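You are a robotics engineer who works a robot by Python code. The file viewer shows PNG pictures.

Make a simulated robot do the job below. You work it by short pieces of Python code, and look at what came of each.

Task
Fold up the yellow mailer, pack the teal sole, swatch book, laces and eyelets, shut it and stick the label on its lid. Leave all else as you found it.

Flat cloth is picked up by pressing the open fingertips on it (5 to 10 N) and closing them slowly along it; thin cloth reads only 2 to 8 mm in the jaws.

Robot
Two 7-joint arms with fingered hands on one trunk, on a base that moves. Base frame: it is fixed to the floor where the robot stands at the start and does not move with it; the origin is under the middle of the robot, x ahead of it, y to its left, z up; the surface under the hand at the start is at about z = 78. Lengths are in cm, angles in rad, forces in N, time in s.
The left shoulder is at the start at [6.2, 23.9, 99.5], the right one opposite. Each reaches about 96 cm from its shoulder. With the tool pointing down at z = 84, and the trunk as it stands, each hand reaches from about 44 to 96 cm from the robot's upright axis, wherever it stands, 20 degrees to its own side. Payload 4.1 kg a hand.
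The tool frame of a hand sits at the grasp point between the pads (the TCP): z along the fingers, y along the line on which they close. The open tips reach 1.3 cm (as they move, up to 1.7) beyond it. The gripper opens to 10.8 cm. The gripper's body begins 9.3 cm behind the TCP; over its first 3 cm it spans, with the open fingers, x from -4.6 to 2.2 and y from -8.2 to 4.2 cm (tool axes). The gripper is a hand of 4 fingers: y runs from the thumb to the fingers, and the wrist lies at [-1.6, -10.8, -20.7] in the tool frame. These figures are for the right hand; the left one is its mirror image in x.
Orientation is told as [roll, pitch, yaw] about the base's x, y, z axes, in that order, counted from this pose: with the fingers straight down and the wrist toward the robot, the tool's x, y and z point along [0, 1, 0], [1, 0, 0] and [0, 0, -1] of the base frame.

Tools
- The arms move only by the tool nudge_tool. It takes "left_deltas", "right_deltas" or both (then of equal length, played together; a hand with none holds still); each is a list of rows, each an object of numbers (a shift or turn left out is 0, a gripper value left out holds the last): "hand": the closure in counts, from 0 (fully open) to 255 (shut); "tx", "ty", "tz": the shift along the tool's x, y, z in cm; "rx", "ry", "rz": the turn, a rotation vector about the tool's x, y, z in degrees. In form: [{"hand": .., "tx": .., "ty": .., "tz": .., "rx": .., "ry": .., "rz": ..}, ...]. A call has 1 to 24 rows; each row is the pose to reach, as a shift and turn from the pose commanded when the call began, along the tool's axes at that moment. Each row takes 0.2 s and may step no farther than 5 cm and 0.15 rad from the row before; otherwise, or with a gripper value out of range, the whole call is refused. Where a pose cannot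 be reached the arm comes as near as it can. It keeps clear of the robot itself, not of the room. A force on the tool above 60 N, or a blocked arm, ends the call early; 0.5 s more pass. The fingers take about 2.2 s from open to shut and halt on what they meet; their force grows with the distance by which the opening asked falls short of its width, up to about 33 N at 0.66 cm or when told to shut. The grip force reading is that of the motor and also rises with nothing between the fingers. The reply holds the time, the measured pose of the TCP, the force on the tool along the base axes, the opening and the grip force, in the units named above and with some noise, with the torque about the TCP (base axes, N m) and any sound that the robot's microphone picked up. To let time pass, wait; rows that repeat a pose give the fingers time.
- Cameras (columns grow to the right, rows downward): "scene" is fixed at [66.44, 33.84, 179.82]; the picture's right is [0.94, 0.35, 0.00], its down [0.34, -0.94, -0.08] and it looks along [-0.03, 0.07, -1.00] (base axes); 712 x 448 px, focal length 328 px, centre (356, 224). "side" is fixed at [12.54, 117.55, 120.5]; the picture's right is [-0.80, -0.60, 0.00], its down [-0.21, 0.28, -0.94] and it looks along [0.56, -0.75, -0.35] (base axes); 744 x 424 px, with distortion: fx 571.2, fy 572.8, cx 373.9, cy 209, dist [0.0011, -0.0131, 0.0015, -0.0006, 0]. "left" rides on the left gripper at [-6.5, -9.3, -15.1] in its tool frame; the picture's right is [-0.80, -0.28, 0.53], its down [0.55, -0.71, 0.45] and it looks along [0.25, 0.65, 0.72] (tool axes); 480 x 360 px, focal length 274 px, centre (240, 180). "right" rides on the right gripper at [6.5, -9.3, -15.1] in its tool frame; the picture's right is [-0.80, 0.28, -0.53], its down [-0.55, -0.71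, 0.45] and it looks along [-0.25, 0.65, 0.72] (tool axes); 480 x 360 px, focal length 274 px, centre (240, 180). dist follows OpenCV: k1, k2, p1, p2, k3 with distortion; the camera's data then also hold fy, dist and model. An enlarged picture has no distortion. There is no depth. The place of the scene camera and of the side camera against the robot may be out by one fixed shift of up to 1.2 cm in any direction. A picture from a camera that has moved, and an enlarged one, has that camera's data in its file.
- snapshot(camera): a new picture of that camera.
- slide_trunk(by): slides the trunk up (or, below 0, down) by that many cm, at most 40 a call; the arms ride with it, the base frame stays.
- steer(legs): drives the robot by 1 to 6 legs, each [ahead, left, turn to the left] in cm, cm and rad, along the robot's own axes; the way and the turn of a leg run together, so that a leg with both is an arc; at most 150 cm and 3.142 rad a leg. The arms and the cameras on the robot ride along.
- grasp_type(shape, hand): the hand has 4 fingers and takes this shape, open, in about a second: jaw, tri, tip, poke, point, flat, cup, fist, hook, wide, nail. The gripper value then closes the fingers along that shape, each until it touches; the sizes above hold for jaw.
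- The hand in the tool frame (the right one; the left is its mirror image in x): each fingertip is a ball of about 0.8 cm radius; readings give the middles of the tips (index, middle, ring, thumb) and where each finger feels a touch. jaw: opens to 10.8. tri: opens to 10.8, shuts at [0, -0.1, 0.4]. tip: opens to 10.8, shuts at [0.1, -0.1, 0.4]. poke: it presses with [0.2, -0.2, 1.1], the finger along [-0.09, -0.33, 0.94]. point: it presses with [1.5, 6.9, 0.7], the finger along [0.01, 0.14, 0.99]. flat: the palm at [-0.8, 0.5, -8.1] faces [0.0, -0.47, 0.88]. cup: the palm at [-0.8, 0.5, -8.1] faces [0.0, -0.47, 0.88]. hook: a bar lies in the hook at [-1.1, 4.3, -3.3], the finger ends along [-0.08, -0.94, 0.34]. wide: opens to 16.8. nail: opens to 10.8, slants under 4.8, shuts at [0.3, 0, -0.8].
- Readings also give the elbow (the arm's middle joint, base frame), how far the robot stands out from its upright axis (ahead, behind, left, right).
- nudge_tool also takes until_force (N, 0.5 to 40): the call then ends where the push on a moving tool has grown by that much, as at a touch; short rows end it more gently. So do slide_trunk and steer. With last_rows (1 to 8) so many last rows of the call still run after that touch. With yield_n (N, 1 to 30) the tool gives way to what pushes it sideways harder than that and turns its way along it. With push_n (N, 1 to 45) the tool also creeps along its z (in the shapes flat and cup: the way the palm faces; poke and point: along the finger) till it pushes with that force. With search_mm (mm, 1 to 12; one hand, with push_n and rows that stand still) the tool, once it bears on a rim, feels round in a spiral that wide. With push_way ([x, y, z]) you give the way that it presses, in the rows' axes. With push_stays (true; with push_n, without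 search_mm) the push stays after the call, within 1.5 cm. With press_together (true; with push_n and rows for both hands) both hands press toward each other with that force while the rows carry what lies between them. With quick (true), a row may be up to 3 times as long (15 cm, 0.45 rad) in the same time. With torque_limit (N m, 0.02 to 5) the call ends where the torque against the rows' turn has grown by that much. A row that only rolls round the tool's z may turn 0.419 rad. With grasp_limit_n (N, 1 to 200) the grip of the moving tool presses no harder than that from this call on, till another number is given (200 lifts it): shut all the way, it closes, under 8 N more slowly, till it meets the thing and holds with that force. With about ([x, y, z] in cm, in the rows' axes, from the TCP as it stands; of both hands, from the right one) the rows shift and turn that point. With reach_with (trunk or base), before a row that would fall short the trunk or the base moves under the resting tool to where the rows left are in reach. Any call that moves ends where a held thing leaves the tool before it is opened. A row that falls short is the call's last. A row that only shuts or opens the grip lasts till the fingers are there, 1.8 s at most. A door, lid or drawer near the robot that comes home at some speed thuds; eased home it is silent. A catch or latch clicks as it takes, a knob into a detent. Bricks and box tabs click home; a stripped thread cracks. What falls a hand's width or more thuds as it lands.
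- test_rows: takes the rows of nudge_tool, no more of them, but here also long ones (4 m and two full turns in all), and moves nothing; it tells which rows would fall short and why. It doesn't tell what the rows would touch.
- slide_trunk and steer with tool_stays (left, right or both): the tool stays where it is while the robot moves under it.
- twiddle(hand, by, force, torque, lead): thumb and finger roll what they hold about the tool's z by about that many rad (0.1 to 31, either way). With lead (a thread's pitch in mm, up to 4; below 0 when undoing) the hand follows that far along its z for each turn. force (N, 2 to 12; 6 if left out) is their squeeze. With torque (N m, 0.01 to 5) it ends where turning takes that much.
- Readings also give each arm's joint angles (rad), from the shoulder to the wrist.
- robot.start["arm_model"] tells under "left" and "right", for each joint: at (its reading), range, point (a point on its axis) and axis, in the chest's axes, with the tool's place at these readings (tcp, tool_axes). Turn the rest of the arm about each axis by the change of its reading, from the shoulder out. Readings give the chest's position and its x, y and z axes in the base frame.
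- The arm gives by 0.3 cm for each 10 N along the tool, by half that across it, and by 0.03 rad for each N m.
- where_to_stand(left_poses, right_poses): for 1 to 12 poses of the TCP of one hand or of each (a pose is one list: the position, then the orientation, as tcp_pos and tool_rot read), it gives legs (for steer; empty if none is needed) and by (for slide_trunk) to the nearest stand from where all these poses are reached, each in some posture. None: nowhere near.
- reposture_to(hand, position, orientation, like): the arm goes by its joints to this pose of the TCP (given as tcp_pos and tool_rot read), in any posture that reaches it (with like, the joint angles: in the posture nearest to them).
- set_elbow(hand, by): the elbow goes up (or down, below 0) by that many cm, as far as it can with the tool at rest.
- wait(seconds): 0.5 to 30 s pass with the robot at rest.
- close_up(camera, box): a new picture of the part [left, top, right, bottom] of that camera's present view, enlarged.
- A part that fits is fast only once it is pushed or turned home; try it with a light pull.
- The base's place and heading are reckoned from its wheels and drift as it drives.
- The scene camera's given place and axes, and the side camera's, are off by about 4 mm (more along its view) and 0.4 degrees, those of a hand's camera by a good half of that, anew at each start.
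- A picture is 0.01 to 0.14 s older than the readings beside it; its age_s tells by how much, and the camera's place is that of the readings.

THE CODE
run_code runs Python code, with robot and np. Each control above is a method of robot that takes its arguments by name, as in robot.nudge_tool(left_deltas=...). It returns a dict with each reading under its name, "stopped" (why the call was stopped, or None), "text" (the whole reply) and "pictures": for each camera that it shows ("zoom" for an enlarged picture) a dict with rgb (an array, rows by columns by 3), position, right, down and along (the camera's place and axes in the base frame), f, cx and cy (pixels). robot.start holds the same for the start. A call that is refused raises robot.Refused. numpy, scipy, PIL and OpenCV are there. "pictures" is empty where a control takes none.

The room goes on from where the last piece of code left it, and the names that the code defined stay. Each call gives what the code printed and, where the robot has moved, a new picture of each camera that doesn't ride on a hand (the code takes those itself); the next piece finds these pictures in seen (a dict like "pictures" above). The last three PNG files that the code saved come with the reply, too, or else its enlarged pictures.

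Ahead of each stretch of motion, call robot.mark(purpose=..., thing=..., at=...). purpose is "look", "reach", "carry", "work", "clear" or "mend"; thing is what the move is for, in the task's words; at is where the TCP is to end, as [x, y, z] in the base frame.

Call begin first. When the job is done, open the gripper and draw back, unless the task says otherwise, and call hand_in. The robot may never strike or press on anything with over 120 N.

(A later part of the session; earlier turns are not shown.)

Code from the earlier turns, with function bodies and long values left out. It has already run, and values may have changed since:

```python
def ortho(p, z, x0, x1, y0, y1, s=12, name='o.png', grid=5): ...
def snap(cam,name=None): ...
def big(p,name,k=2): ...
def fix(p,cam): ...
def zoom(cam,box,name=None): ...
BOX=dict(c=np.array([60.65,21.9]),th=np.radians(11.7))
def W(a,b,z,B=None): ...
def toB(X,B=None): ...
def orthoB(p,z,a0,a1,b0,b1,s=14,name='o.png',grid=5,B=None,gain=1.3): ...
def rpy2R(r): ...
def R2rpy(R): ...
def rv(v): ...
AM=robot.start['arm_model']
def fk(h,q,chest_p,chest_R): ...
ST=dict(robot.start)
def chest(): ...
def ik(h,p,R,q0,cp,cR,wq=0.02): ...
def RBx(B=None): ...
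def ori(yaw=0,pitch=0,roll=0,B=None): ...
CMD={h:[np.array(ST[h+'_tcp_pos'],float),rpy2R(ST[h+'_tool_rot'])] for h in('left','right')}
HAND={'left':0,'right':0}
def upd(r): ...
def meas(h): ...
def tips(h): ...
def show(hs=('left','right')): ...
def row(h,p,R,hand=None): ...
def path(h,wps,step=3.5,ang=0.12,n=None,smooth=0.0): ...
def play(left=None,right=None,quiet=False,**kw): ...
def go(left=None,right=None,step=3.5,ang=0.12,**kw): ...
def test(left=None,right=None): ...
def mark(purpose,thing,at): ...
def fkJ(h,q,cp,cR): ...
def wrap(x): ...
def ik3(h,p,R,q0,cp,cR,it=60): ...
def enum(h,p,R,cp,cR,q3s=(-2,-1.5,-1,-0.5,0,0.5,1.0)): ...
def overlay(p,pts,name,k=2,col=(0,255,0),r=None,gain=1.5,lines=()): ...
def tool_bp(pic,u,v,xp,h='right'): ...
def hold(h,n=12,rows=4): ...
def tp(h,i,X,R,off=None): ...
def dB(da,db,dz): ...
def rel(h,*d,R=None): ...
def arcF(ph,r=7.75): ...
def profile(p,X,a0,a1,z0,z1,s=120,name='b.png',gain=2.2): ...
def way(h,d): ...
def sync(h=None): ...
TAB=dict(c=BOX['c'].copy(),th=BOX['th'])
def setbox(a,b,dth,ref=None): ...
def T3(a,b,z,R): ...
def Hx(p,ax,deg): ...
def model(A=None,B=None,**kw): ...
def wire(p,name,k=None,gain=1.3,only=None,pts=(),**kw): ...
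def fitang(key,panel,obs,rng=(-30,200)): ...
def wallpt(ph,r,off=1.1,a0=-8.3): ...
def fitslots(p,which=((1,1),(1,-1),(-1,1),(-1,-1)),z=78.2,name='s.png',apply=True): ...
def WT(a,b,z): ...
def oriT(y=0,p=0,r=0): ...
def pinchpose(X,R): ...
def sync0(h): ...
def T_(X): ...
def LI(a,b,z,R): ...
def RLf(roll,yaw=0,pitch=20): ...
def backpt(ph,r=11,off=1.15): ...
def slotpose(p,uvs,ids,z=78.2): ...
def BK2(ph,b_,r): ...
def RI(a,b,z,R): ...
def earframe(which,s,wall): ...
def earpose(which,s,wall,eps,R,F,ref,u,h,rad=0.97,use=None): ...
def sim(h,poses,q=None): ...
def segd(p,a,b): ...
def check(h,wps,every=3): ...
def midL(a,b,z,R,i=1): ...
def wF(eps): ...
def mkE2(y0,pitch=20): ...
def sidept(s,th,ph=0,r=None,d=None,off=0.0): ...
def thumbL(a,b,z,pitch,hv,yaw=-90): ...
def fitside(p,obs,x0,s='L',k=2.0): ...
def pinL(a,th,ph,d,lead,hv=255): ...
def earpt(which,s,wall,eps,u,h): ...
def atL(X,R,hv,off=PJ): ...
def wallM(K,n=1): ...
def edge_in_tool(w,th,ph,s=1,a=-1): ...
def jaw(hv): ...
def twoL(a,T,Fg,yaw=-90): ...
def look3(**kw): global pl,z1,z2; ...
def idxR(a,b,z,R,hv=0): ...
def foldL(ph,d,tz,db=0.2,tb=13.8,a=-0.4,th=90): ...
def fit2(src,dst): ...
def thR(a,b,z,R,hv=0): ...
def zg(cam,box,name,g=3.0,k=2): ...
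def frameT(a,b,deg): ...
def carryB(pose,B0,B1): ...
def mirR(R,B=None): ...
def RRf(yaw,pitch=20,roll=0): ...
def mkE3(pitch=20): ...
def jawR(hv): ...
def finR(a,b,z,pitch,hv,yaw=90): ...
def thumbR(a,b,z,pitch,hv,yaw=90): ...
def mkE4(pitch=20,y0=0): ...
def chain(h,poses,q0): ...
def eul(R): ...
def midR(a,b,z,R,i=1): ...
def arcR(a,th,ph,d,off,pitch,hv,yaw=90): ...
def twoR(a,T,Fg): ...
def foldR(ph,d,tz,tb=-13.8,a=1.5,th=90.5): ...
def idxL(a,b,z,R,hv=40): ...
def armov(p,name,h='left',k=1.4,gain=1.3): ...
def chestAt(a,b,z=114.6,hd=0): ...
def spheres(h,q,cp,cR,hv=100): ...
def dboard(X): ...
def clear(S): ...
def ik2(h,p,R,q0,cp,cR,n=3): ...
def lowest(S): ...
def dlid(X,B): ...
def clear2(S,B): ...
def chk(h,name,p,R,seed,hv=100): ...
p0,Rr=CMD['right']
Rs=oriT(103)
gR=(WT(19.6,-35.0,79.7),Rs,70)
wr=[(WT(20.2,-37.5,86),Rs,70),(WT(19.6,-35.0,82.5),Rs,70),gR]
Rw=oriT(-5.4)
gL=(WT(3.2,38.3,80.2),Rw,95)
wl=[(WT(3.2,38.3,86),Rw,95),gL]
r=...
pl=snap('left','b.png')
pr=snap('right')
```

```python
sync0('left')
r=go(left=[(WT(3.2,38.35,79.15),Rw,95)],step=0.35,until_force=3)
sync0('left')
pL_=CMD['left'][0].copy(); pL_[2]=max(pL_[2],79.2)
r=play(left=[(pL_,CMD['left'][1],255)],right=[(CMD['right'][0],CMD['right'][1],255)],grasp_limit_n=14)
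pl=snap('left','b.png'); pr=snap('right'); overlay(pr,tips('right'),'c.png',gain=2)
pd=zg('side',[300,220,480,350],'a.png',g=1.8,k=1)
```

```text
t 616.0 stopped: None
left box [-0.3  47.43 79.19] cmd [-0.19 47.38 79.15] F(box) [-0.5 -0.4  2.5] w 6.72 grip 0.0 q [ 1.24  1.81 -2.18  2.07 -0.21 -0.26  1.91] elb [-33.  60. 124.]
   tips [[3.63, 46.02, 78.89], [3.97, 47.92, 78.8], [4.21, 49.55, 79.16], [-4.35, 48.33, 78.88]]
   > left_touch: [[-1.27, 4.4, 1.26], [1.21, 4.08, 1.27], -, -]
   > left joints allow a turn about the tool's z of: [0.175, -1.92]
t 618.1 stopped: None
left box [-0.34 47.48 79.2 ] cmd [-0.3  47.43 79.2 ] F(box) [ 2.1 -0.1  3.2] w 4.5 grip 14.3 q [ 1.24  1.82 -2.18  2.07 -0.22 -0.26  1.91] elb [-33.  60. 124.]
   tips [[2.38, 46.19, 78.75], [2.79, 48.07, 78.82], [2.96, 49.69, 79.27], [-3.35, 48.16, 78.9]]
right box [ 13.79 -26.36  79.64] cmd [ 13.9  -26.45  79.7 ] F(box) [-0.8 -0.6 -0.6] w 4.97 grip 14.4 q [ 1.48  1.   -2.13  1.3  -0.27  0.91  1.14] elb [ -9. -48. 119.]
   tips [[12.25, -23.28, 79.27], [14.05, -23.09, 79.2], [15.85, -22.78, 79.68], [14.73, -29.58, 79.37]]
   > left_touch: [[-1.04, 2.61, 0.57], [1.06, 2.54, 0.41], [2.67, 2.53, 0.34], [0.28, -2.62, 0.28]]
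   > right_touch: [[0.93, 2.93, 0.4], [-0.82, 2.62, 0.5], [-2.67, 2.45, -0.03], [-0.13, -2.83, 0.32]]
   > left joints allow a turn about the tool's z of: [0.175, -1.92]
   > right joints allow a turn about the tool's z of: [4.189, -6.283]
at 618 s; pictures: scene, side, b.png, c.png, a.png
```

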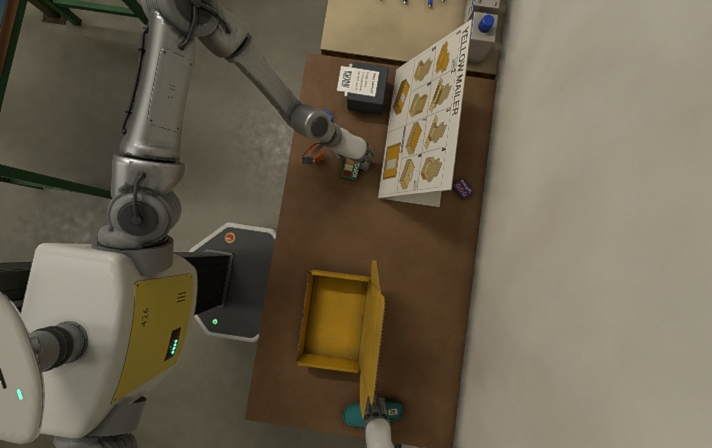

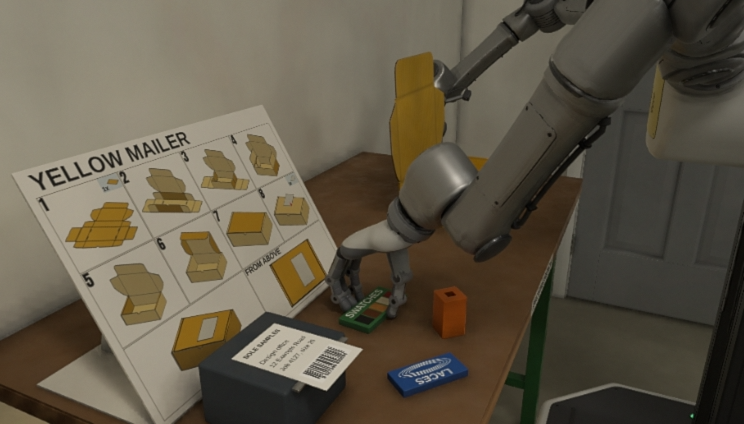

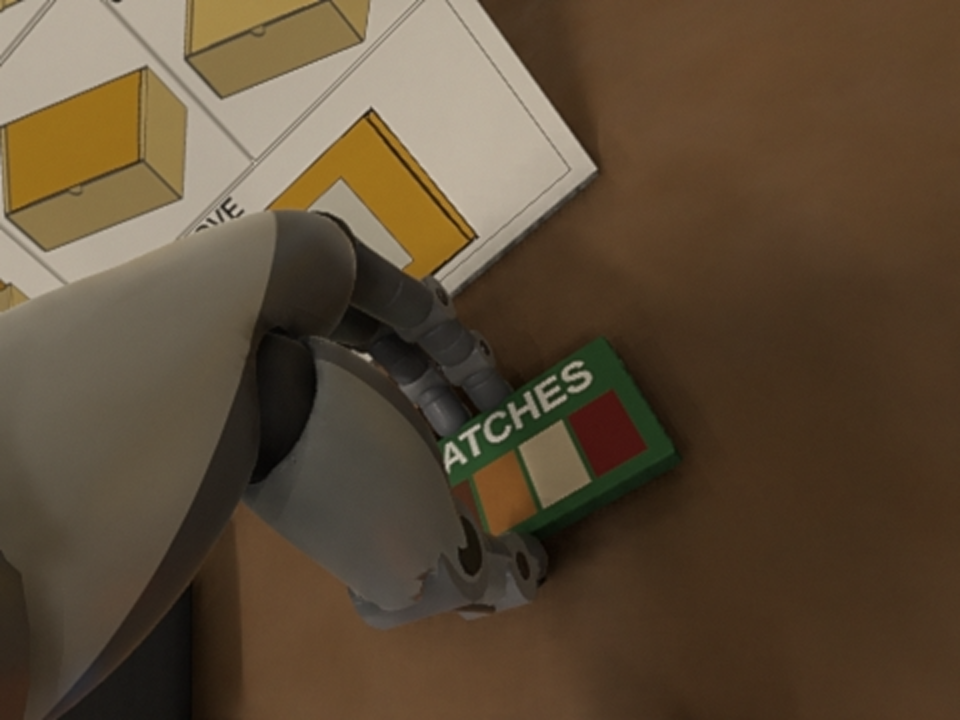

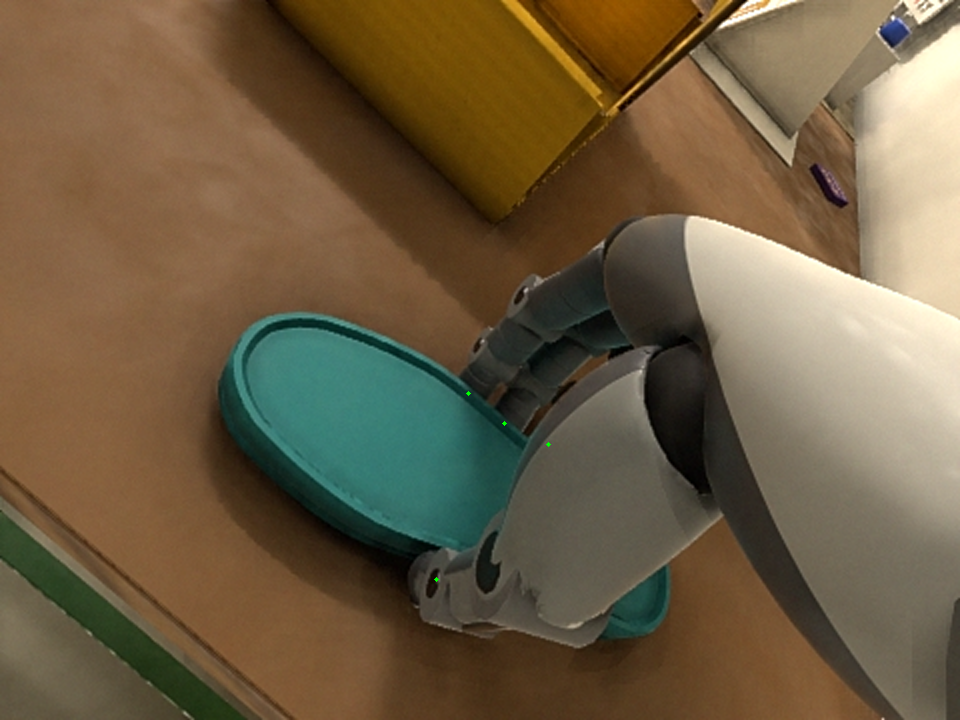

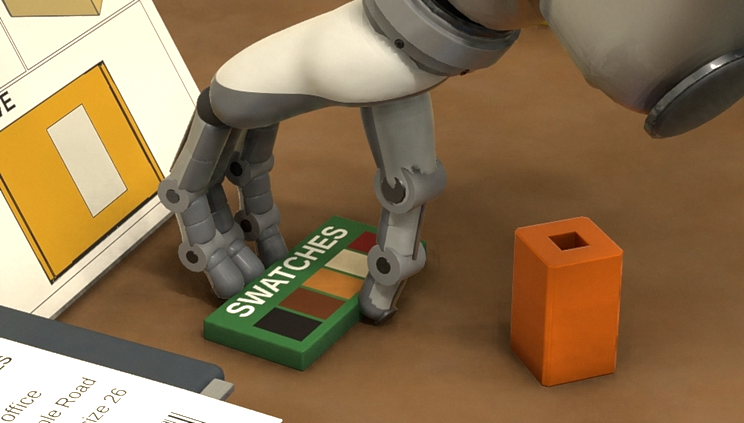

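```python
sync0('right'); sync0('left')
def tst(h,w,show_=True,every=4):
    r=robot.test_rows(**{h+'_deltas':[row(h,x[0],x[1]) for x in w]}); t=r['text'].split('\n')[0]; print(t)
    S=sim(h,path(h,w,step=2)); cp,cR=chest()
    if show_:
        cl=[clear2(spheres(h,s[0],cp,cR,HAND[h] if HAND[h]<250 else 130),BOX) for s in S]
        print('   ',[np.round(s[0][3:],1).tolist() for s in S[::every]+S[-1:]],'err',round(max(s[2] for s in S),2),{k:min(c[k] for c in cl) for k in cl[0]})
    return 'would fall short' not in t
plR=(W(0.8,0.5,80.6),ori(0))
cands=[]
for pit,rol in[(0,0),(-10,0),(10,0),(0,10),(0,-10)]:
    w=[(WT(18.5,-35.5,84),oriT(103)),(WT(9,-35,89.5),oriT(88,pit*.7,rol*.7)),(WT(4,-24,90.5),oriT(45,pit,rol)),(W(0.3,-2,90.3),ori(5)),(W(0.8,0.5,87.5),ori(0)),plR]
    print(pit,rol); tst('right',w); cands.append(w)
wl=[(WT(3.2,38,85),Rw),(WT(3.5,33,90),oriT(-4)),(WT(4,20,91),oriT(0))]
tst('left',wl+[(W(0.8,5,90.5),ori(0)),(W(0.8,3,82),ori(0))])
```

```text
0 0
right hand would fall short: row 4, 5, 6 (row 4: joint 6, 7 at its end (1 is at the shoulder); short by 12.1 cm and 0.628 rad; another posture of the arm reaches the last pose; with reach_with the robot looks for a place from which the rows are in reach)
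    [[1.3, -0.3, 0.9, 1.2], [1.6, -0.4, 0.8, 1.4], [2.0, -0.5, 0.4, 1.7], [2.3, -0.4, -0.2, 2.1], [2.5, 0.2, -0.8, 2.3], [2.4, 0.7, -1.0, 2.6], [2.3, 0.6, -1.1, 2.7], [2.3, 0.6, -1.1, 2.7]] err 4.29 {'board': (34.6, 'fing'), 'wall': (16.8, 'wrist'), 'lid': (1.9, 'fing')}
-10 0
right hand would fall short: row 3, 4, 5, 6 (row 3: joint 3, 7 at its end (1 is at the shoulder); short by 2.5 cm and 0.157 rad; another posture of the arm reaches the last pose; with reach_with the robot looks for a place from which the rows are in reach)
    [[1.3, -0.3, 0.9, 1.2], [1.6, -0.4, 0.7, 1.4], [2.0, -0.5, 0.4, 1.9], [2.2, -0.7, -0.0, 2.7], [2.4, 0.2, -0.6, 2.4], [2.4, 0.6, -0.9, 2.7], [2.3, 0.6, -1.0, 2.8], [2.3, 0.6, -1.0, 2.9]] err 13.08 {'board': (34.6, 'fing'), 'wall': (16.8, 'wrist'), 'lid': (1.8, 'fing')}
10 0
every row is in reach
    [[1.3, -0.3, 0.9, 1.2], [1.6, -0.3, 0.8, 1.3], [2.0, -0.3, 0.5, 1.5], [2.4, -0.3, -0.3, 1.9], [2.5, 0.1, -0.9, 2.2], [2.4, 0.7, -1.1, 2.5], [2.3, 0.7, -1.2, 2.6], [2.3, 0.6, -1.2, 2.6]] err 0.3 {'board': (34.6, 'fing'), 'wall': (16.8, 'wrist'), 'lid': (2.2, 'fing')}
0 10
every row is in reach
    [[1.3, -0.3, 0.9, 1.2], [1.6, -0.3, 0.8, 1.4], [1.9, -0.4, 0.6, 1.7], [2.2, -0.4, 0.0, 2.2], [2.4, 0.0, -0.6, 2.4], [2.4, 0.6, -0.9, 2.7], [2.3, 0.6, -1.0, 2.8], [2.3, 0.6, -1.0, 2.8]] err 1.12 {'board': (34.6, 'fing'), 'wall': (16.8, 'wrist'), 'lid': (1.6, 'fing')}
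0 -10
right hand would fall short: row 4, 5, 6 (row 4: joint 6, 7 at its end (1 is at the shoulder); short by 11.7 cm and 0.628 rad; another posture of the arm reaches the last pose; with reach_with the robot looks for a place from which the rows are in reach)
    [[1.3, -0.3, 0.9, 1.2], [1.7, -0.4, 0.7, 1.3], [2.0, -0.5, 0.3, 1.7], [2.4, -0.1, -0.5, 1.8], [2.5, 0.3, -0.9, 2.2], [2.4, 0.7, -1.1, 2.5], [2.3, 0.7, -1.2, 2.6], [2.3, 0.6, -1.2, 2.6]] err 6.9 {'board': (34.6, 'fing'), 'wall': (16.8, 'wrist'), 'lid': (2.0, 'fing')}
left hand would fall short: row 4, 5 (row 4: joint 2, 4 at its end (1 is at the shoulder); short by 15.6 cm and 0.017 rad; another posture of the arm reaches the last pose; with reach_with the robot looks for a place from which the rows are in reach)
    [[2.1, -0.1, -0.3, 1.8], [2.3, 0.5, -0.5, 1.3], [2.5, 0.5, -0.7, 1.4], [2.5, 0.4, -0.9, 1.7], [2.5, 0.4, -1.1, 2.0], [2.5, 0.5, -1.1, 2.3], [2.5, 0.6, -1.2, 2.5], [2.4, 0.5, -1.2, 2.6], [2.4, 0.5, -1.2, 2.6]] err 6.91 {'board': (5.6, 'tip'), 'wall': (28.9, 'fing'), 'lid': (-1.0, 'fing')}
at 618 s; pictures: scene, side
```

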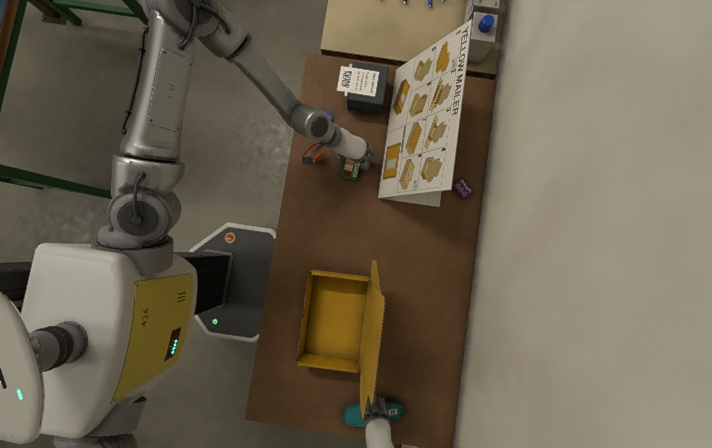

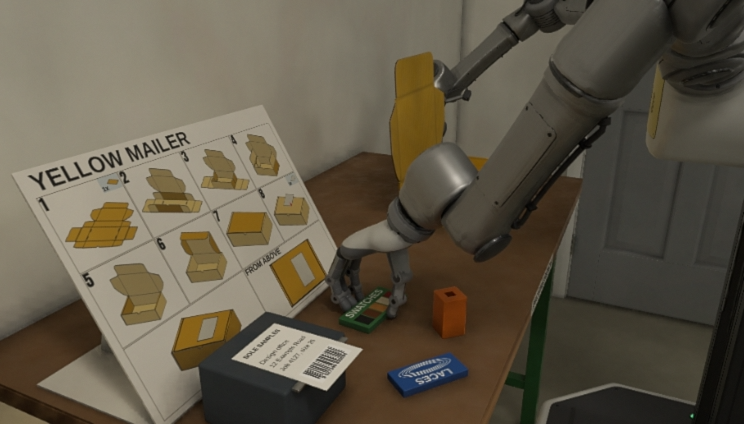

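```python
def simc(h,start,wps,dz=0,q=None,da=0):
    sc=CMD[h]; cp0=ST['chest position']; sh=np.array([0,0,dz])+RBx(TAB)@np.array([da,0,0])
    CMD[h]=[start[0]+sh,start[1]]; ST['chest position']=list(np.array(cp0)+sh)
    try:
        S=sim(h,path(h,wps,step=2),q); cp,cR=chest(); rg=np.array(AM[h]['range']); qs=np.array([s[0] for s in S])
        cl=[clear2(spheres(h,s[0],cp,cR,130),BOX) for s in S]
        print('  err',round(max(s[2] for s in S),2),'margins',np.round(np.minimum(qs-rg[:,0],rg[:,1]-qs).min(0),2),'end',np.round(qs[-1],2),{k:min(c[k] for c in cl) for k in cl[0]})
    finally: CMD[h]=sc; ST['chest position']=cp0
    return qs[-1]
for dz in(12,16,20):
    print(dz)
    w=[(WT(9,-35,79.7+dz-2),oriT(88,5,0)),(WT(4.5,-24,91.5),oriT(45,8,0)),(W(0.3,-2,90.3),ori(5)),(W(0.5,0.5,87.5),ori(0)),(W(0.5,0.5,80),ori(0))]
    simc('right',CMD['right'],w,dz)
    wl=[(WT(5,20,92),oriT(-15)),(W(0,8,90.5),ori(-8)),(W(0.3,3,89.5),ori(0)),(W(0.5,3,82),ori(0))]
    simc('left',CMD['left'],wl,dz)
```

```text
12
  err 0.0 margins [1.5  0.84 0.44 0.15 2.41 0.48 0.8 ] end [ 1.2   0.44 -1.95  2.02  0.33 -1.45  2.2 ] {'board': (34.6, 'fing'), 'wall': (18.7, 'wrist'), 'lid': (1.6, 'fing')}
  err 0.0 margins [1.57 0.78 0.33 0.08 2.44 0.52 0.69] end [ 1.28  0.59 -2.05  2.17  0.3  -1.43  2.31] {'board': (9.6, 'tip'), 'wall': (33.1, 'fing'), 'lid': (2.1, 'fing')}
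16
  err 0.0 margins [1.5  0.83 0.44 0.23 2.53 0.46 0.92] end [ 1.04  0.42 -1.88  1.91  0.23 -1.44  2.08] {'board': (34.6, 'fing'), 'wall': (18.7, 'wrist'), 'lid': (1.6, 'fing')}
  err 0.0 margins [1.67 0.79 0.36 0.16 2.53 0.53 0.72] end [ 1.18  0.57 -2.04  2.07  0.23 -1.4   2.28] {'board': (10.2, 'tip'), 'wall': (33.1, 'fing'), 'lid': (2.1, 'fing')}
20
  err 0.0 margins [1.5  0.8  0.44 0.32 2.58 0.47 1.02] end [ 0.89  0.4  -1.8   1.79  0.13 -1.4   1.98] {'board': (34.6, 'fing'), 'wall': (18.7, 'wrist'), 'lid': (2.0, 'fing')}
  err 0.0 margins [1.75 0.79 0.39 0.25 2.6  0.56 0.75] end [ 1.09  0.54 -2.03  1.96  0.17 -1.36  2.26] {'board': (10.6, 'tip'), 'wall': (33.1, 'fing'), 'lid': (2.0, 'fing')}
at 618 s; pictures: none, as the robot has not moved
```

```python
mark('carry','teal sole',W(0.5,0.5,80))
r=robot.slide_trunk(by=16); upd(r); sync0('left'); sync0('right'); show()
w=[(WT(9,-35,93.5),oriT(88,5,0)),(WT(4.5,-24,91.5),oriT(45,8,0)),(W(0.3,-2,90.3),ori(5)),(W(0.5,0.5,88.5),ori(0))]
wl=[(WT(5,20,92),oriT(-12))]
ok=tst('right',w+[(W(0.5,0.5,80),ori(0))]) & tst('left',wl+[(W(0,8,90.5),ori(-8)),(W(0.3,3,89.5),ori(0)),(W(0.5,3,82),ori(0))])
if ok and not r['stopped']:
    go(left=wl,right=w,step=3.0,ang=0.11)
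    pz=zoom('scene',[270,230,410,370]); orthoB(pz,87.5,-13,13,-18,18,s=26,name='a.png',grid=2,gain=1.5)
    pr=snap('right'); wire(pr,'c.png',only=['base','F','K'],gain=1.6)
```

```text
t 620.6 stopped: None
left box [-0.15 47.55 95.12] cmd [-0.15 47.55 95.12] F(box) [ 0.1 -0.4 -0.7] w 4.33 grip 13.9 q [ 1.1   1.81 -2.03  2.06 -0.21 -0.26  1.9 ] elb [-33.  60. 140.]
   tips [[2.51, 46.38, 94.68], [2.99, 48.12, 94.74], [2.91, 49.83, 95.16], [-3.2, 48.29, 94.79]]
right box [ 13.94 -26.26  95.57] cmd [ 13.94 -26.26  95.57] F(box) [ 0.1  0.1 -1.1] w 4.98 grip 13.9 q [ 1.48  0.99 -2.14  1.3  -0.26  0.9   1.13] elb [ -9. -47. 135.]
   tips [[12.41, -23.17, 95.21], [14.33, -22.95, 95.22], [16.01, -22.85, 95.56], [14.87, -29.49, 95.3]]
   > left_touch: [[-0.91, 2.42, 0.51], [1.05, 2.4, 0.43], [2.7, 2.4, 0.4], [0.24, -2.62, 0.27]]
   > right_touch: [[1.01, 2.99, 0.32], [-1.03, 2.61, 0.39], [-2.7, 2.51, -0.1], [-0.2, -2.8, 0.19]]
every row is in reach
    [[1.4, -0.3, 0.8, 1.2], [1.7, -0.3, 0.5, 1.2], [2.0, -0.2, -0.0, 1.4], [2.3, -0.1, -0.8, 1.6], [2.3, 0.2, -1.3, 1.8], [2.1, 0.3, -1.6, 2.0], [1.9, 0.2, -1.4, 2.1], [1.9, 0.2, -1.4, 2.1]] err 0.0 {'board': (34.6, 'fing'), 'wall': (18.5, 'wrist'), 'lid': (1.6, 'fing')}
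every row is in reach
    [[2.1, -0.2, -0.3, 1.9], [2.2, -0.1, -0.5, 1.8], [2.3, -0.1, -0.7, 1.8], [2.3, -0.0, -1.0, 1.9], [2.4, 0.1, -1.2, 2.0], [2.3, 0.2, -1.4, 2.1], [2.2, 0.3, -1.5, 2.2], [2.1, 0.2, -1.4, 2.2]] err 0.0 {'board': (10.2, 'tip'), 'wall': (33.2, 'fing'), 'lid': (2.1, 'fing')}
t 624.8 stopped: None
left box [ 0.95 28.92 91.97] cmd [ 1.03 28.99 92.  ] F(box) [ 0.3 -0.9 -1. ] w 4.38 grip 13.5 q [ 1.2   1.44 -2.1   2.29 -0.08 -0.74  1.86] elb [-20.  57. 134.]
   tips [[3.5, 27.45, 91.5], [4.13, 29.17, 91.57], [4.31, 30.91, 91.96], [-2.01, 29.96, 91.66]]
right box [ 0.49  0.52 88.75] cmd [ 0.5  0.5 88.5] F(box) [-0.4  0.1  0. ] w 4.97 grip 14.0 q [ 1.11  0.49 -1.76  2.13  0.33 -1.59  2.04] elb [ -6. -34. 116.]
   tips [[3.82, 1.42, 88.41], [3.66, -0.51, 88.41], [3.43, -2.19, 88.75], [-2.85, 0.24, 88.46]]
   > left_touch: [[-0.95, 2.36, 0.4], [0.95, 2.37, 0.35], [2.67, 2.38, 0.34], [0.36, -2.6, 0.27]]
   > right_touch: [[1.03, 2.91, 0.38], [-0.87, 2.65, 0.35], [-2.65, 2.51, 0.02], [-0.19, -2.73, 0.37]]
   > left joints allow a turn about the tool's z of: [5.934, -1.745]
   > right joints allow a turn about the tool's z of: [1.047, -4.538]
at 625 s; pictures: scene, side, a.png, c.png
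```

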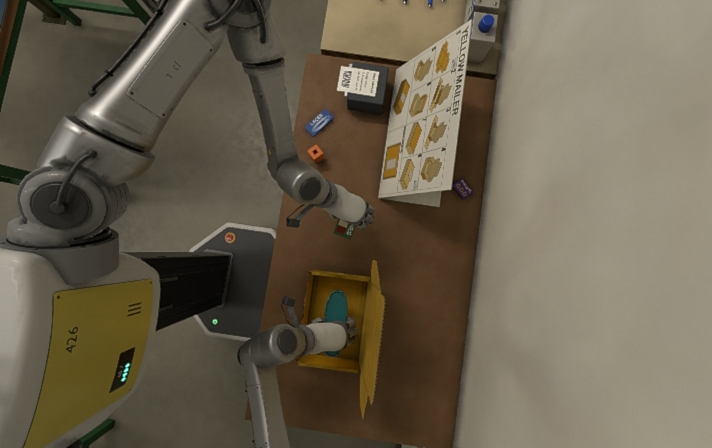

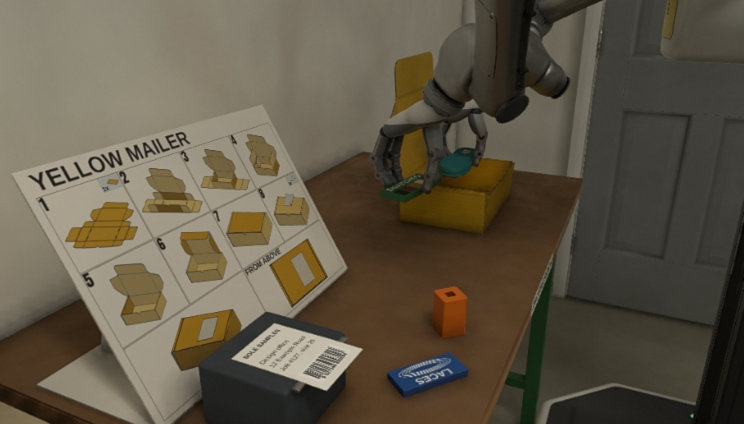

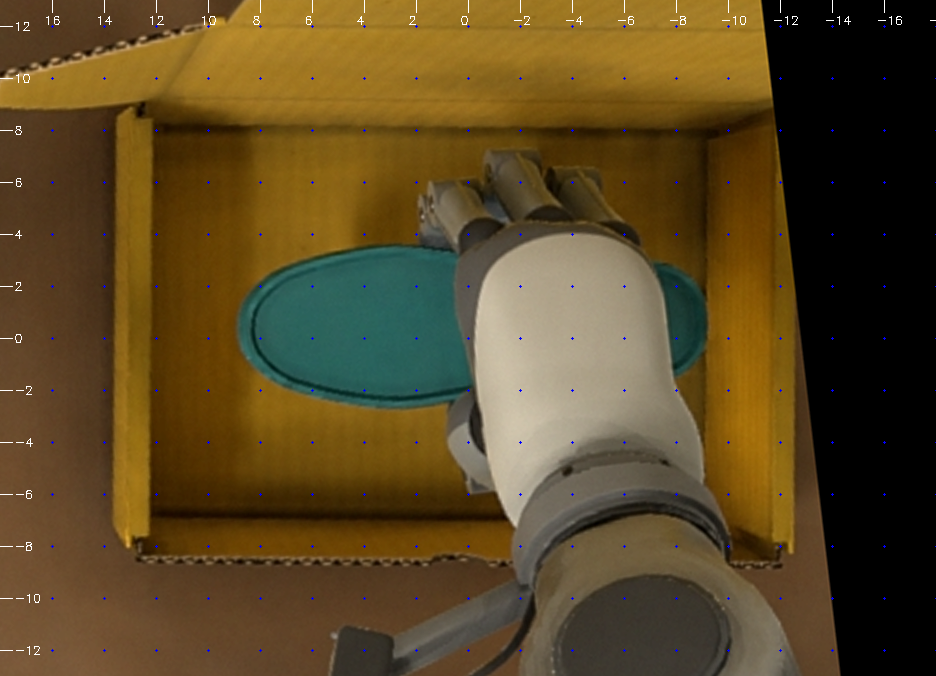

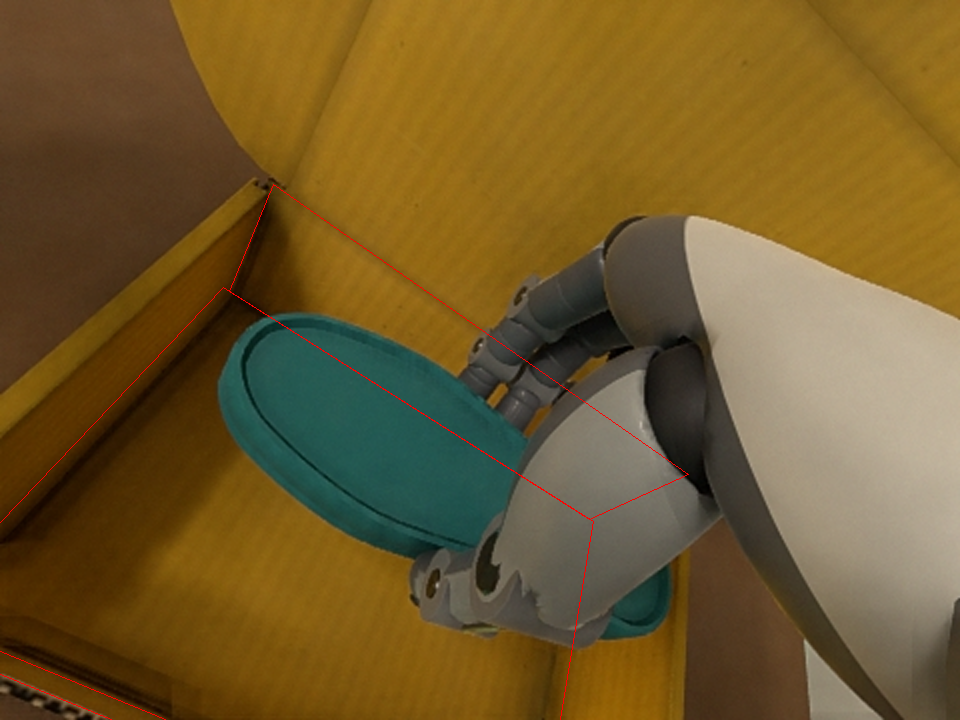

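```python
sync0('right')
mark('carry','teal sole',W(0.5,0.5,79.9))
go(right=[(W(0.5,0.5,80.8),ori(0))],step=2.2,quiet=True)
r=go(right=[(W(0.5,0.5,79.75),ori(0))],step=0.35,until_force=3)
sync0('right'); p0=CMD['right'][0].copy()
wr=[(W(0.3,0.5,88),ori(0)),(W(0,-5,92),ori(10,4)),(W(-1,-18,99),ori(40,8)),(W(0,-28,104),ori(65,10))]
if tst('right',wr):
    mark('clear','teal sole',wr[-1][0])
    play(right=[(p0,CMD['right'][1],90)],quiet=True)
    rp=path('right',wr,step=3.0,ang=0.11)
    wl=[(W(0,12,90.8),ori(-6)),(W(0.5,3.3,89.0),ori(-1))]
    lp=path('left',wl,n=len(rp)-4)
    play(left=[(CMD['left'][0],CMD['left'][1],255)]*4+lp,right=rp)
    pz=zoom('scene',[270,230,410,370]); orthoB(pz,80.4,-13,13,-18,18,s=26,name='a.png',grid=2,gain=1.5)
    pl=snap('left'); orthoB(pl,80.4,-10,10,-14,14,s=30,name='b.png',grid=2,gain=1.5)
    orthoB(pl,CMD['left'][0][2]-0.05,-5,6,-5,11,s=40,name='c.png',grid=1,gain=1.5)
```

```text
t 627.5 stopped: stopped in row 3 (right hand): the force on the tool changed by as much as was asked; the commanded pose now lies on the row's line, as far along as the tool got
right box [ 0.42  0.52 80.12] cmd [ 0.42  0.52 80.12] F(box) [-1.1  0.2  0.3] w 4.92 grip 14.2 q [ 1.    0.43 -1.84  1.92  0.2  -1.45  2.05] elb [ -8. -33. 112.]
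   tips [[3.75, 1.42, 79.76], [3.6, -0.48, 79.74], [3.46, -2.21, 79.96], [-2.92, 0.25, 79.85]]
   > left_touch: [[-0.9, 2.4, 0.49], [1.01, 2.35, 0.45], [2.76, 2.42, 0.49], [0.3, -2.59, 0.24]]
   > right_touch: [[1.0, 2.92, 0.34], [-0.78, 2.59, 0.41], [-2.73, 2.32, 0.04], [-0.18, -2.8, 0.31]]
   > right joints allow a turn about the tool's z of: [1.222, -5.236]
   > stopped in row 3 (right hand): the force on the tool changed by as much as was asked; the commanded pose now lies on the row's line, as far along as the tool got
every row is in reach
    [[2.0, 0.2, -1.5, 2.0], [2.2, 0.3, -1.6, 2.0], [2.3, 0.1, -1.3, 1.8], [2.4, -0.0, -0.9, 1.6], [2.4, 0.0, -0.4, 1.4], [2.2, 0.1, 0.2, 1.1], [2.2, 0.1, 0.2, 1.1]] err 0.01 {'board': (34.7, 'fing'), 'wall': (33.3, 'fing'), 'lid': (2.6, 'fing')}
t 633.2 stopped: None
left box [ 0.72  3.15 88.86] cmd [ 0.5  3.3 89. ] F(box) [ 0.7 -0.4 -0.5] w 4.31 grip 14.1 q [ 1.22  0.65 -1.92  2.24  0.31 -1.5   2.17] elb [ -3.  36. 122.]
   tips [[3.63, 2.2, 88.38], [3.76, 4.07, 88.47], [3.64, 5.78, 88.81], [-2.33, 3.56, 88.56]]
right box [  0.19 -28.2  103.61] cmd [ -0. -28. 104.] F(box) [ 0.3 -0.8 -0.3] w 7.03 grip 0.1 q [ 1.68  1.55 -2.37  2.17  0.09  0.22  1.1 ] elb [-26. -58. 143.]
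   tips [[1.18, -23.93, 104.01], [2.93, -24.68, 104.02], [4.38, -25.5, 104.3], [-1.11, -32.17, 102.55]]
   > left_touch: [[-0.86, 2.45, 0.45], [1.04, 2.29, 0.36], [2.74, 2.45, 0.48], [0.28, -2.72, 0.29]]
   > left joints allow a turn about the tool's z of: [5.76, -1.047]
   > right joints allow a turn about the tool's z of: [1.047, -6.283]
at 633 s; pictures: scene, side, a.png, b.png, c.png
```

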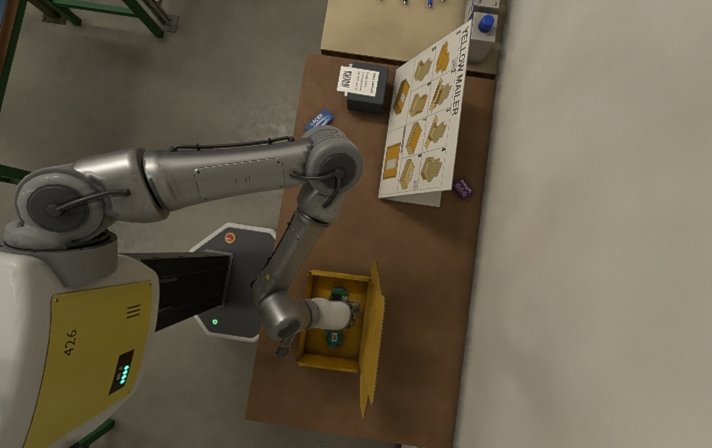

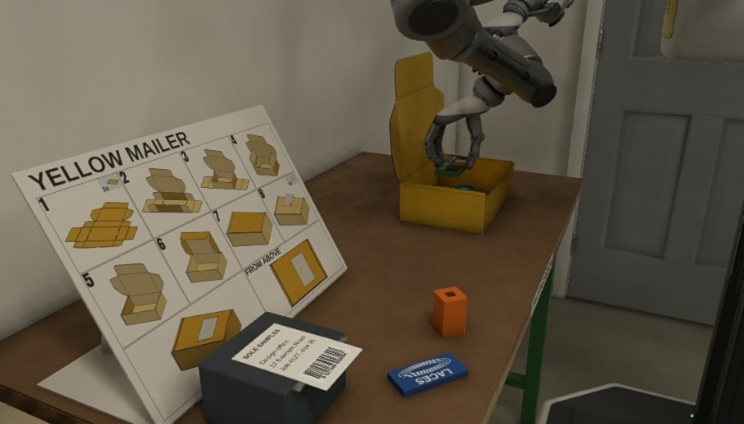

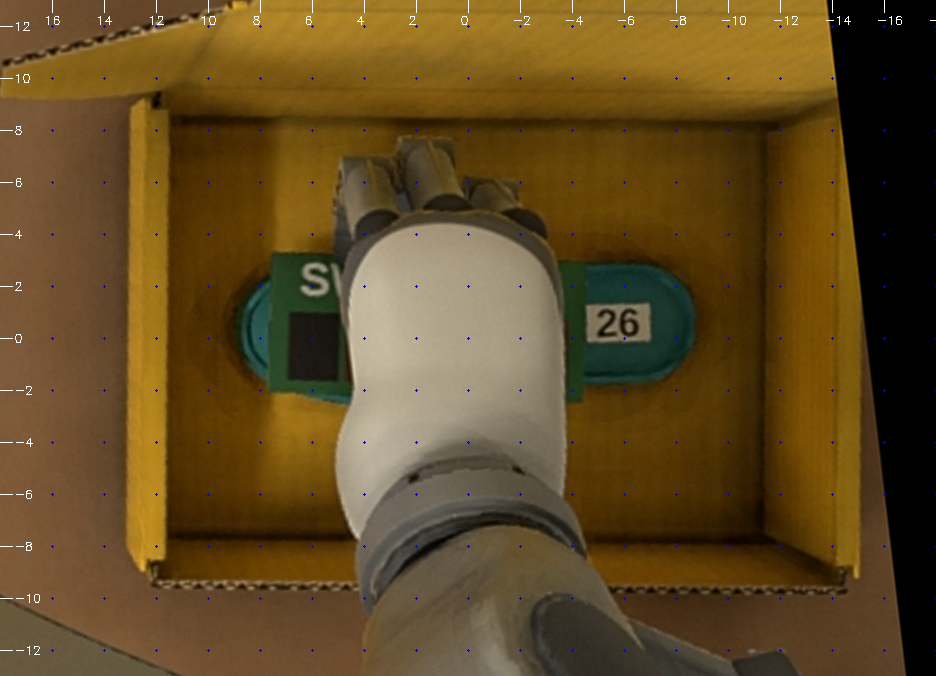

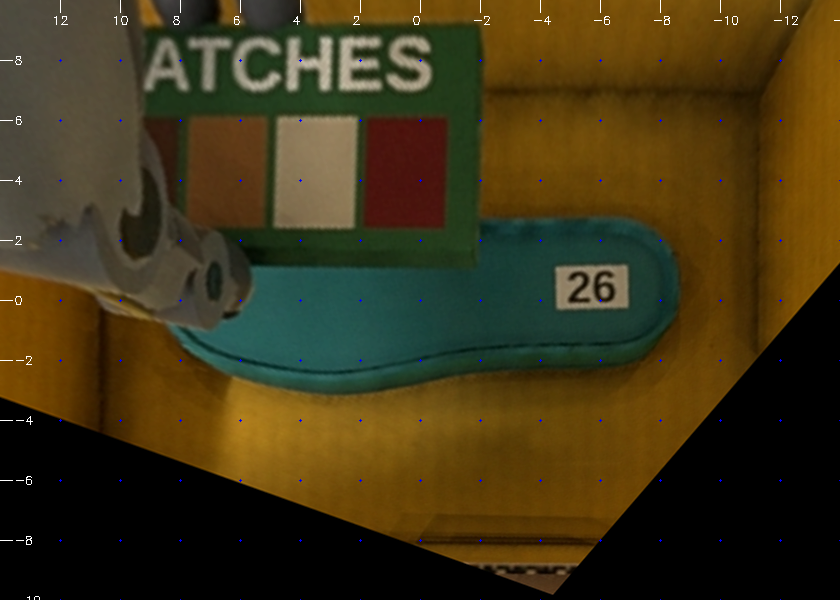

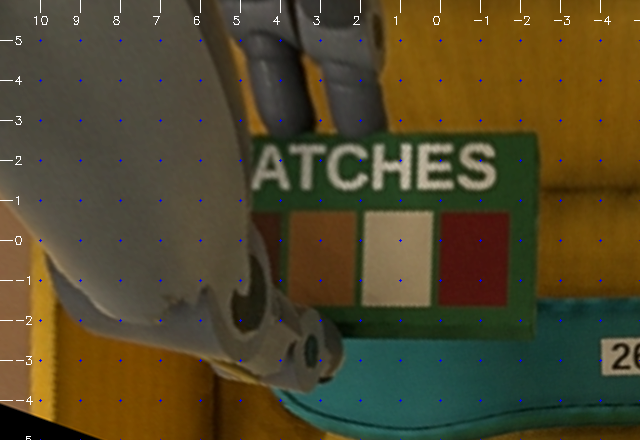

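```python
sync0('left')
Rq=ori(-1)
mark('carry','swatch book',W(0.5,3.5,81.7))
go(left=[(W(0.5,3.5,82.6),Rq)],step=2.2,quiet=True)
r=go(left=[(W(0.5,3.5,81.2),Rq)],step=0.3,until_force=2.5)
pl=snap('left','a.png')
sync0('left'); p0=CMD['left'][0].copy()
Rl_=oriT(-37.2)
wl=[(W(0.3,3.5,88.5),Rq),(W(-1,12,91),ori(-8)),(WT(0,28,91.5),oriT(-22)),(WT(-8,46,90),oriT(-35),115),(WT(-9.2,49.35,85),Rl_,115),(WT(-9.2,49.35,81),Rl_,115)]
if p0[2]<82.2 and tst('left',wl+[(WT(-9.2,49.35,79.2),Rl_)]):
    mark('reach','laces',WT(-9.2,49.35,79.2))
    play(left=[(p0,CMD['left'][1],110)],quiet=True)
    go(left=wl,step=3.4,ang=0.11)
    print(T_(tips('left')))
    pz=zoom('scene',[270,230,410,370]); orthoB(pz,81.5,-13,13,-18,18,s=26,name='a.png',grid=2,gain=1.5)
    pl=snap('left'); orthoB(pl,79.15,-16,-2,42,57,s=40,name='b.png',B=TAB,grid=1,gain=1.3)
    pd=zg('side',[330,280,510,410],'c.png',g=1.8,k=1)
```

```text
t 636.0 stopped: stopped in row 5 (left hand): the force on the tool changed by as much as was asked; the commanded pose now lies on the row's line, as far along as the tool got
left box [ 0.34  3.49 81.62] cmd [ 0.33  3.5  81.54] F(box) [ 0.4 -0.6  2.4] w 4.37 grip 14.2 q [ 1.11  0.6  -1.99  2.07  0.19 -1.41  2.21] elb [ -5.  35. 117.]
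   tips [[3.26, 2.56, 81.15], [3.38, 4.42, 81.22], [3.27, 6.17, 81.7], [-2.71, 3.89, 81.31]]
   > left_touch: [[-0.88, 2.37, 0.5], [1.03, 2.37, 0.38], [2.7, 2.47, 0.38], [0.34, -2.58, 0.32]]
   > left joints allow a turn about the tool's z of: [6.283, -1.222]
   > stopped in row 5 (left hand): the force on the tool changed by as much as was asked; the commanded pose now lies on the row's line, as far along as the tool got
every row is in reach
    [[2.1, 0.2, -1.4, 2.2], [2.3, 0.2, -1.4, 2.1], [2.4, 0.1, -1.2, 2.0], [2.4, -0.1, -1.0, 1.9], [2.3, -0.3, -0.7, 1.9], [2.1, -0.5, -0.3, 1.9], [1.9, -0.8, 0.1, 2.1], [1.8, -0.7, 0.4, 1.7], [1.5, -0.7, 0.6, 1.5], [1.3, -0.7, 0.7, 1.4], [1.3, -0.7, 0.7, 1.4]] err 0.02 {'board': (12.8, 'tip'), 'wall': (33.5, 'fing'), 'lid': (2.6, 'fing')}
t 642.8 stopped: None
left box [-12.28  58.77  80.94] cmd [-12.24  58.77  81.  ] F(box) [-0.8 -0.   0.9] w 5.99 grip 0.0 q [-0.46  1.34 -0.32  1.4  -0.66  0.62  1.41] elb [-46.  60. 121.]
   tips [[-9.84, 55.75, 80.51], [-8.72, 57.04, 80.53], [-7.64, 58.49, 80.92], [-14.89, 61.5, 80.67]]
   > left joints allow a turn about the tool's z of: [6.283, -3.316]
[[ -6.71  46.41  80.51]
 [ -5.62  47.73  80.53]
 [ -4.59  49.22  80.92]
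 [-11.94  52.    80.67]]
at 643 s; pictures: scene, side, a.png, b.png, c.png
```

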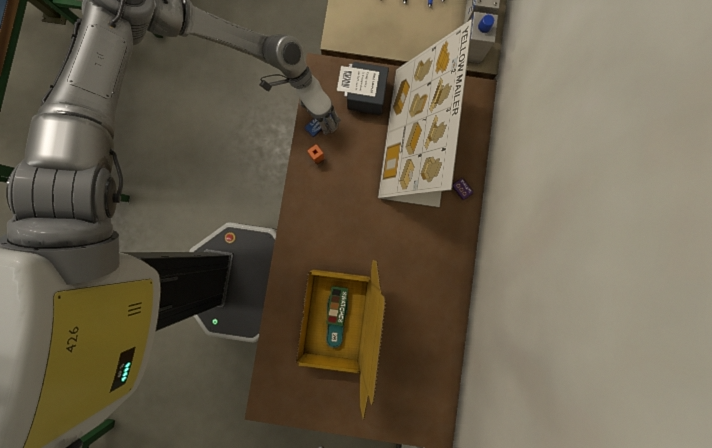

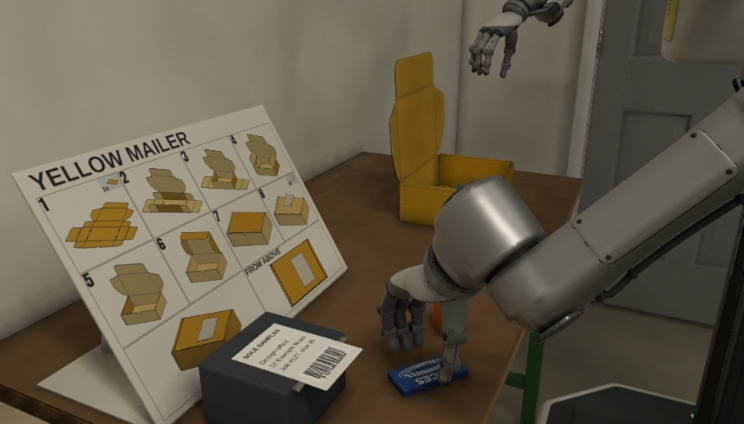

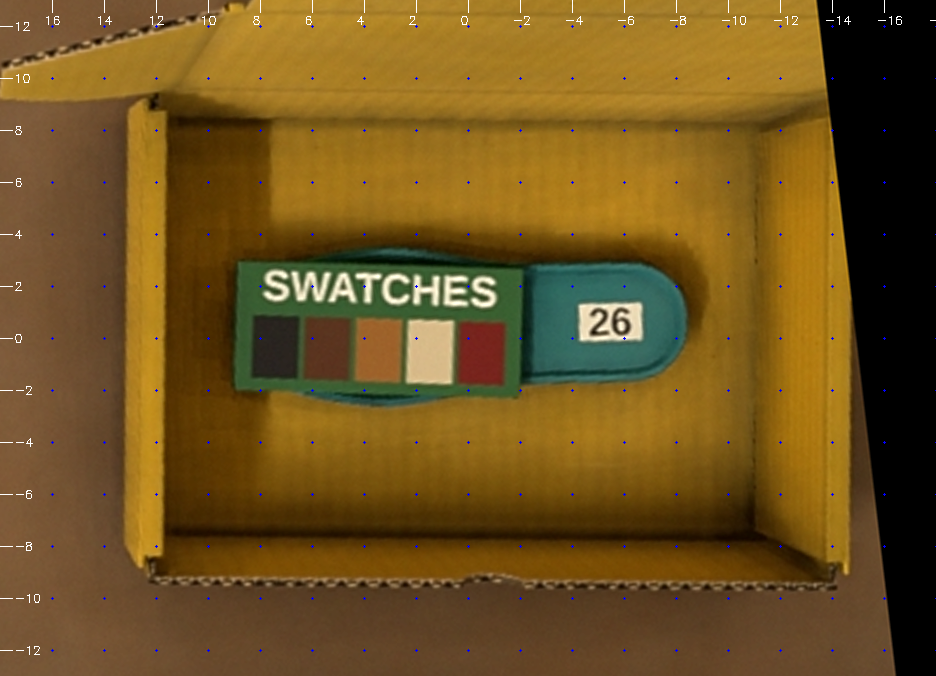

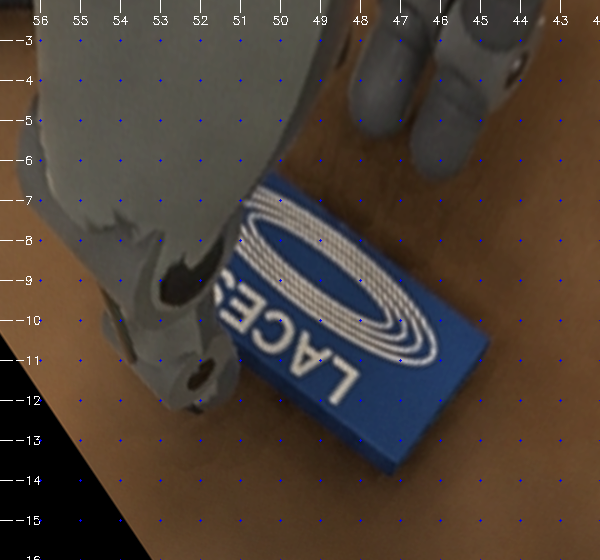

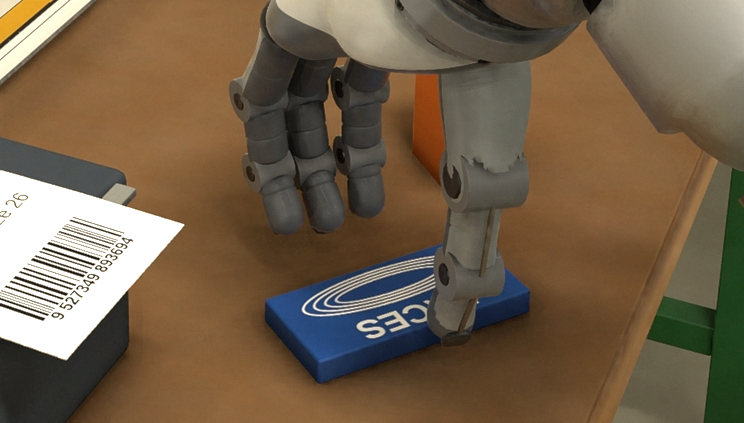

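```python
sync0('left')
r=go(left=[(WT(-9.35,49.55,79.9),Rl_,115)],step=1.2,quiet=True)
r=go(left=[(WT(-9.35,49.55,79.1),Rl_,115)],step=0.3,until_force=3,quiet=True)
sync0('left'); p0=CMD['left'][0].copy(); print(p0[2])
play(left=[(p0,CMD['left'][1],255)],grasp_limit_n=14)
wl=[(WT(-9.2,49.3,85),Rl_),(WT(-8,45,90),oriT(-33)),(WT(0,28,91.5),oriT(-20)),(W(-0.5,11,91),ori(-7)),(W(0.4,3.6,89),ori(-1)),(W(0.4,3.5,84),ori(-1))]
if ST['left_gripper_width']>3 and tst('left',wl):
    mark('carry','laces',W(0.4,3.5,82.9))
    go(left=wl,step=3.3,ang=0.11)
    pl=snap('left','a.png'); orthoB(pl,83.9,-6,7,-5,11,s=40,name='c.png',grid=1,gain=1.5)
```

```text
79.28
t 646.3 stopped: None
left box [-12.39  59.17  79.26] cmd [-12.39  59.17  79.28] F(box) [-0.1  0.2  1.1] w 4.43 grip 0.0 q [-0.42  1.3  -0.35  1.36 -0.67  0.63  1.39] elb [-46.  60. 120.]
   tips [[-10.68, 56.77, 78.83], [-9.69, 58.18, 78.82], [-8.48, 59.7, 79.17], [-14.53, 61.21, 78.94]]
   > left_mean force: [0.13, -0.11, 1.18]
   > left_touch: [-, -, -, [-0.1, -3.31, 1.27]]
   > right_mean force: [-0.22, 0.15, -0.16]
   > left joints allow a turn about the tool's z of: [4.712, -3.316]
every row is in reach
    [[1.4, -0.7, 0.6, 1.4], [1.6, -0.6, 0.5, 1.6], [1.8, -0.6, 0.2, 1.8], [2.0, -0.7, -0.1, 2.1], [2.2, -0.3, -0.5, 1.8], [2.4, -0.1, -0.8, 1.8], [2.4, 0.0, -1.1, 1.9], [2.4, 0.1, -1.3, 2.0], [2.3, 0.3, -1.5, 2.1], [2.1, 0.2, -1.5, 2.1]] err 0.02 {'board': (12.8, 'tip'), 'wall': (33.5, 'fing'), 'lid': (2.5, 'fing')}
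t 652.5 stopped: None
left box [ 0.68  3.39 83.59] cmd [ 0.4  3.5 84. ] F(box) [ 0.7 -0.2  0.6] w 3.09 grip 13.9 q [ 1.    0.63 -1.81  2.12  0.19 -1.49  2.03] elb [ -7.  37. 114.]
   tips [[2.86, 2.52, 83.19], [2.86, 4.31, 83.19], [2.59, 6.15, 83.59], [-2.19, 3.66, 83.24]]
   > left_touch: [[-0.79, 1.72, 0.45], [0.85, 1.75, 0.56], [3.13, 1.69, 0.73], [0.2, -2.21, 0.46]]
   > left joints allow a turn about the tool's z of: [5.585, -1.047]
at 653 s; pictures: scene, side, a.png, c.png
```

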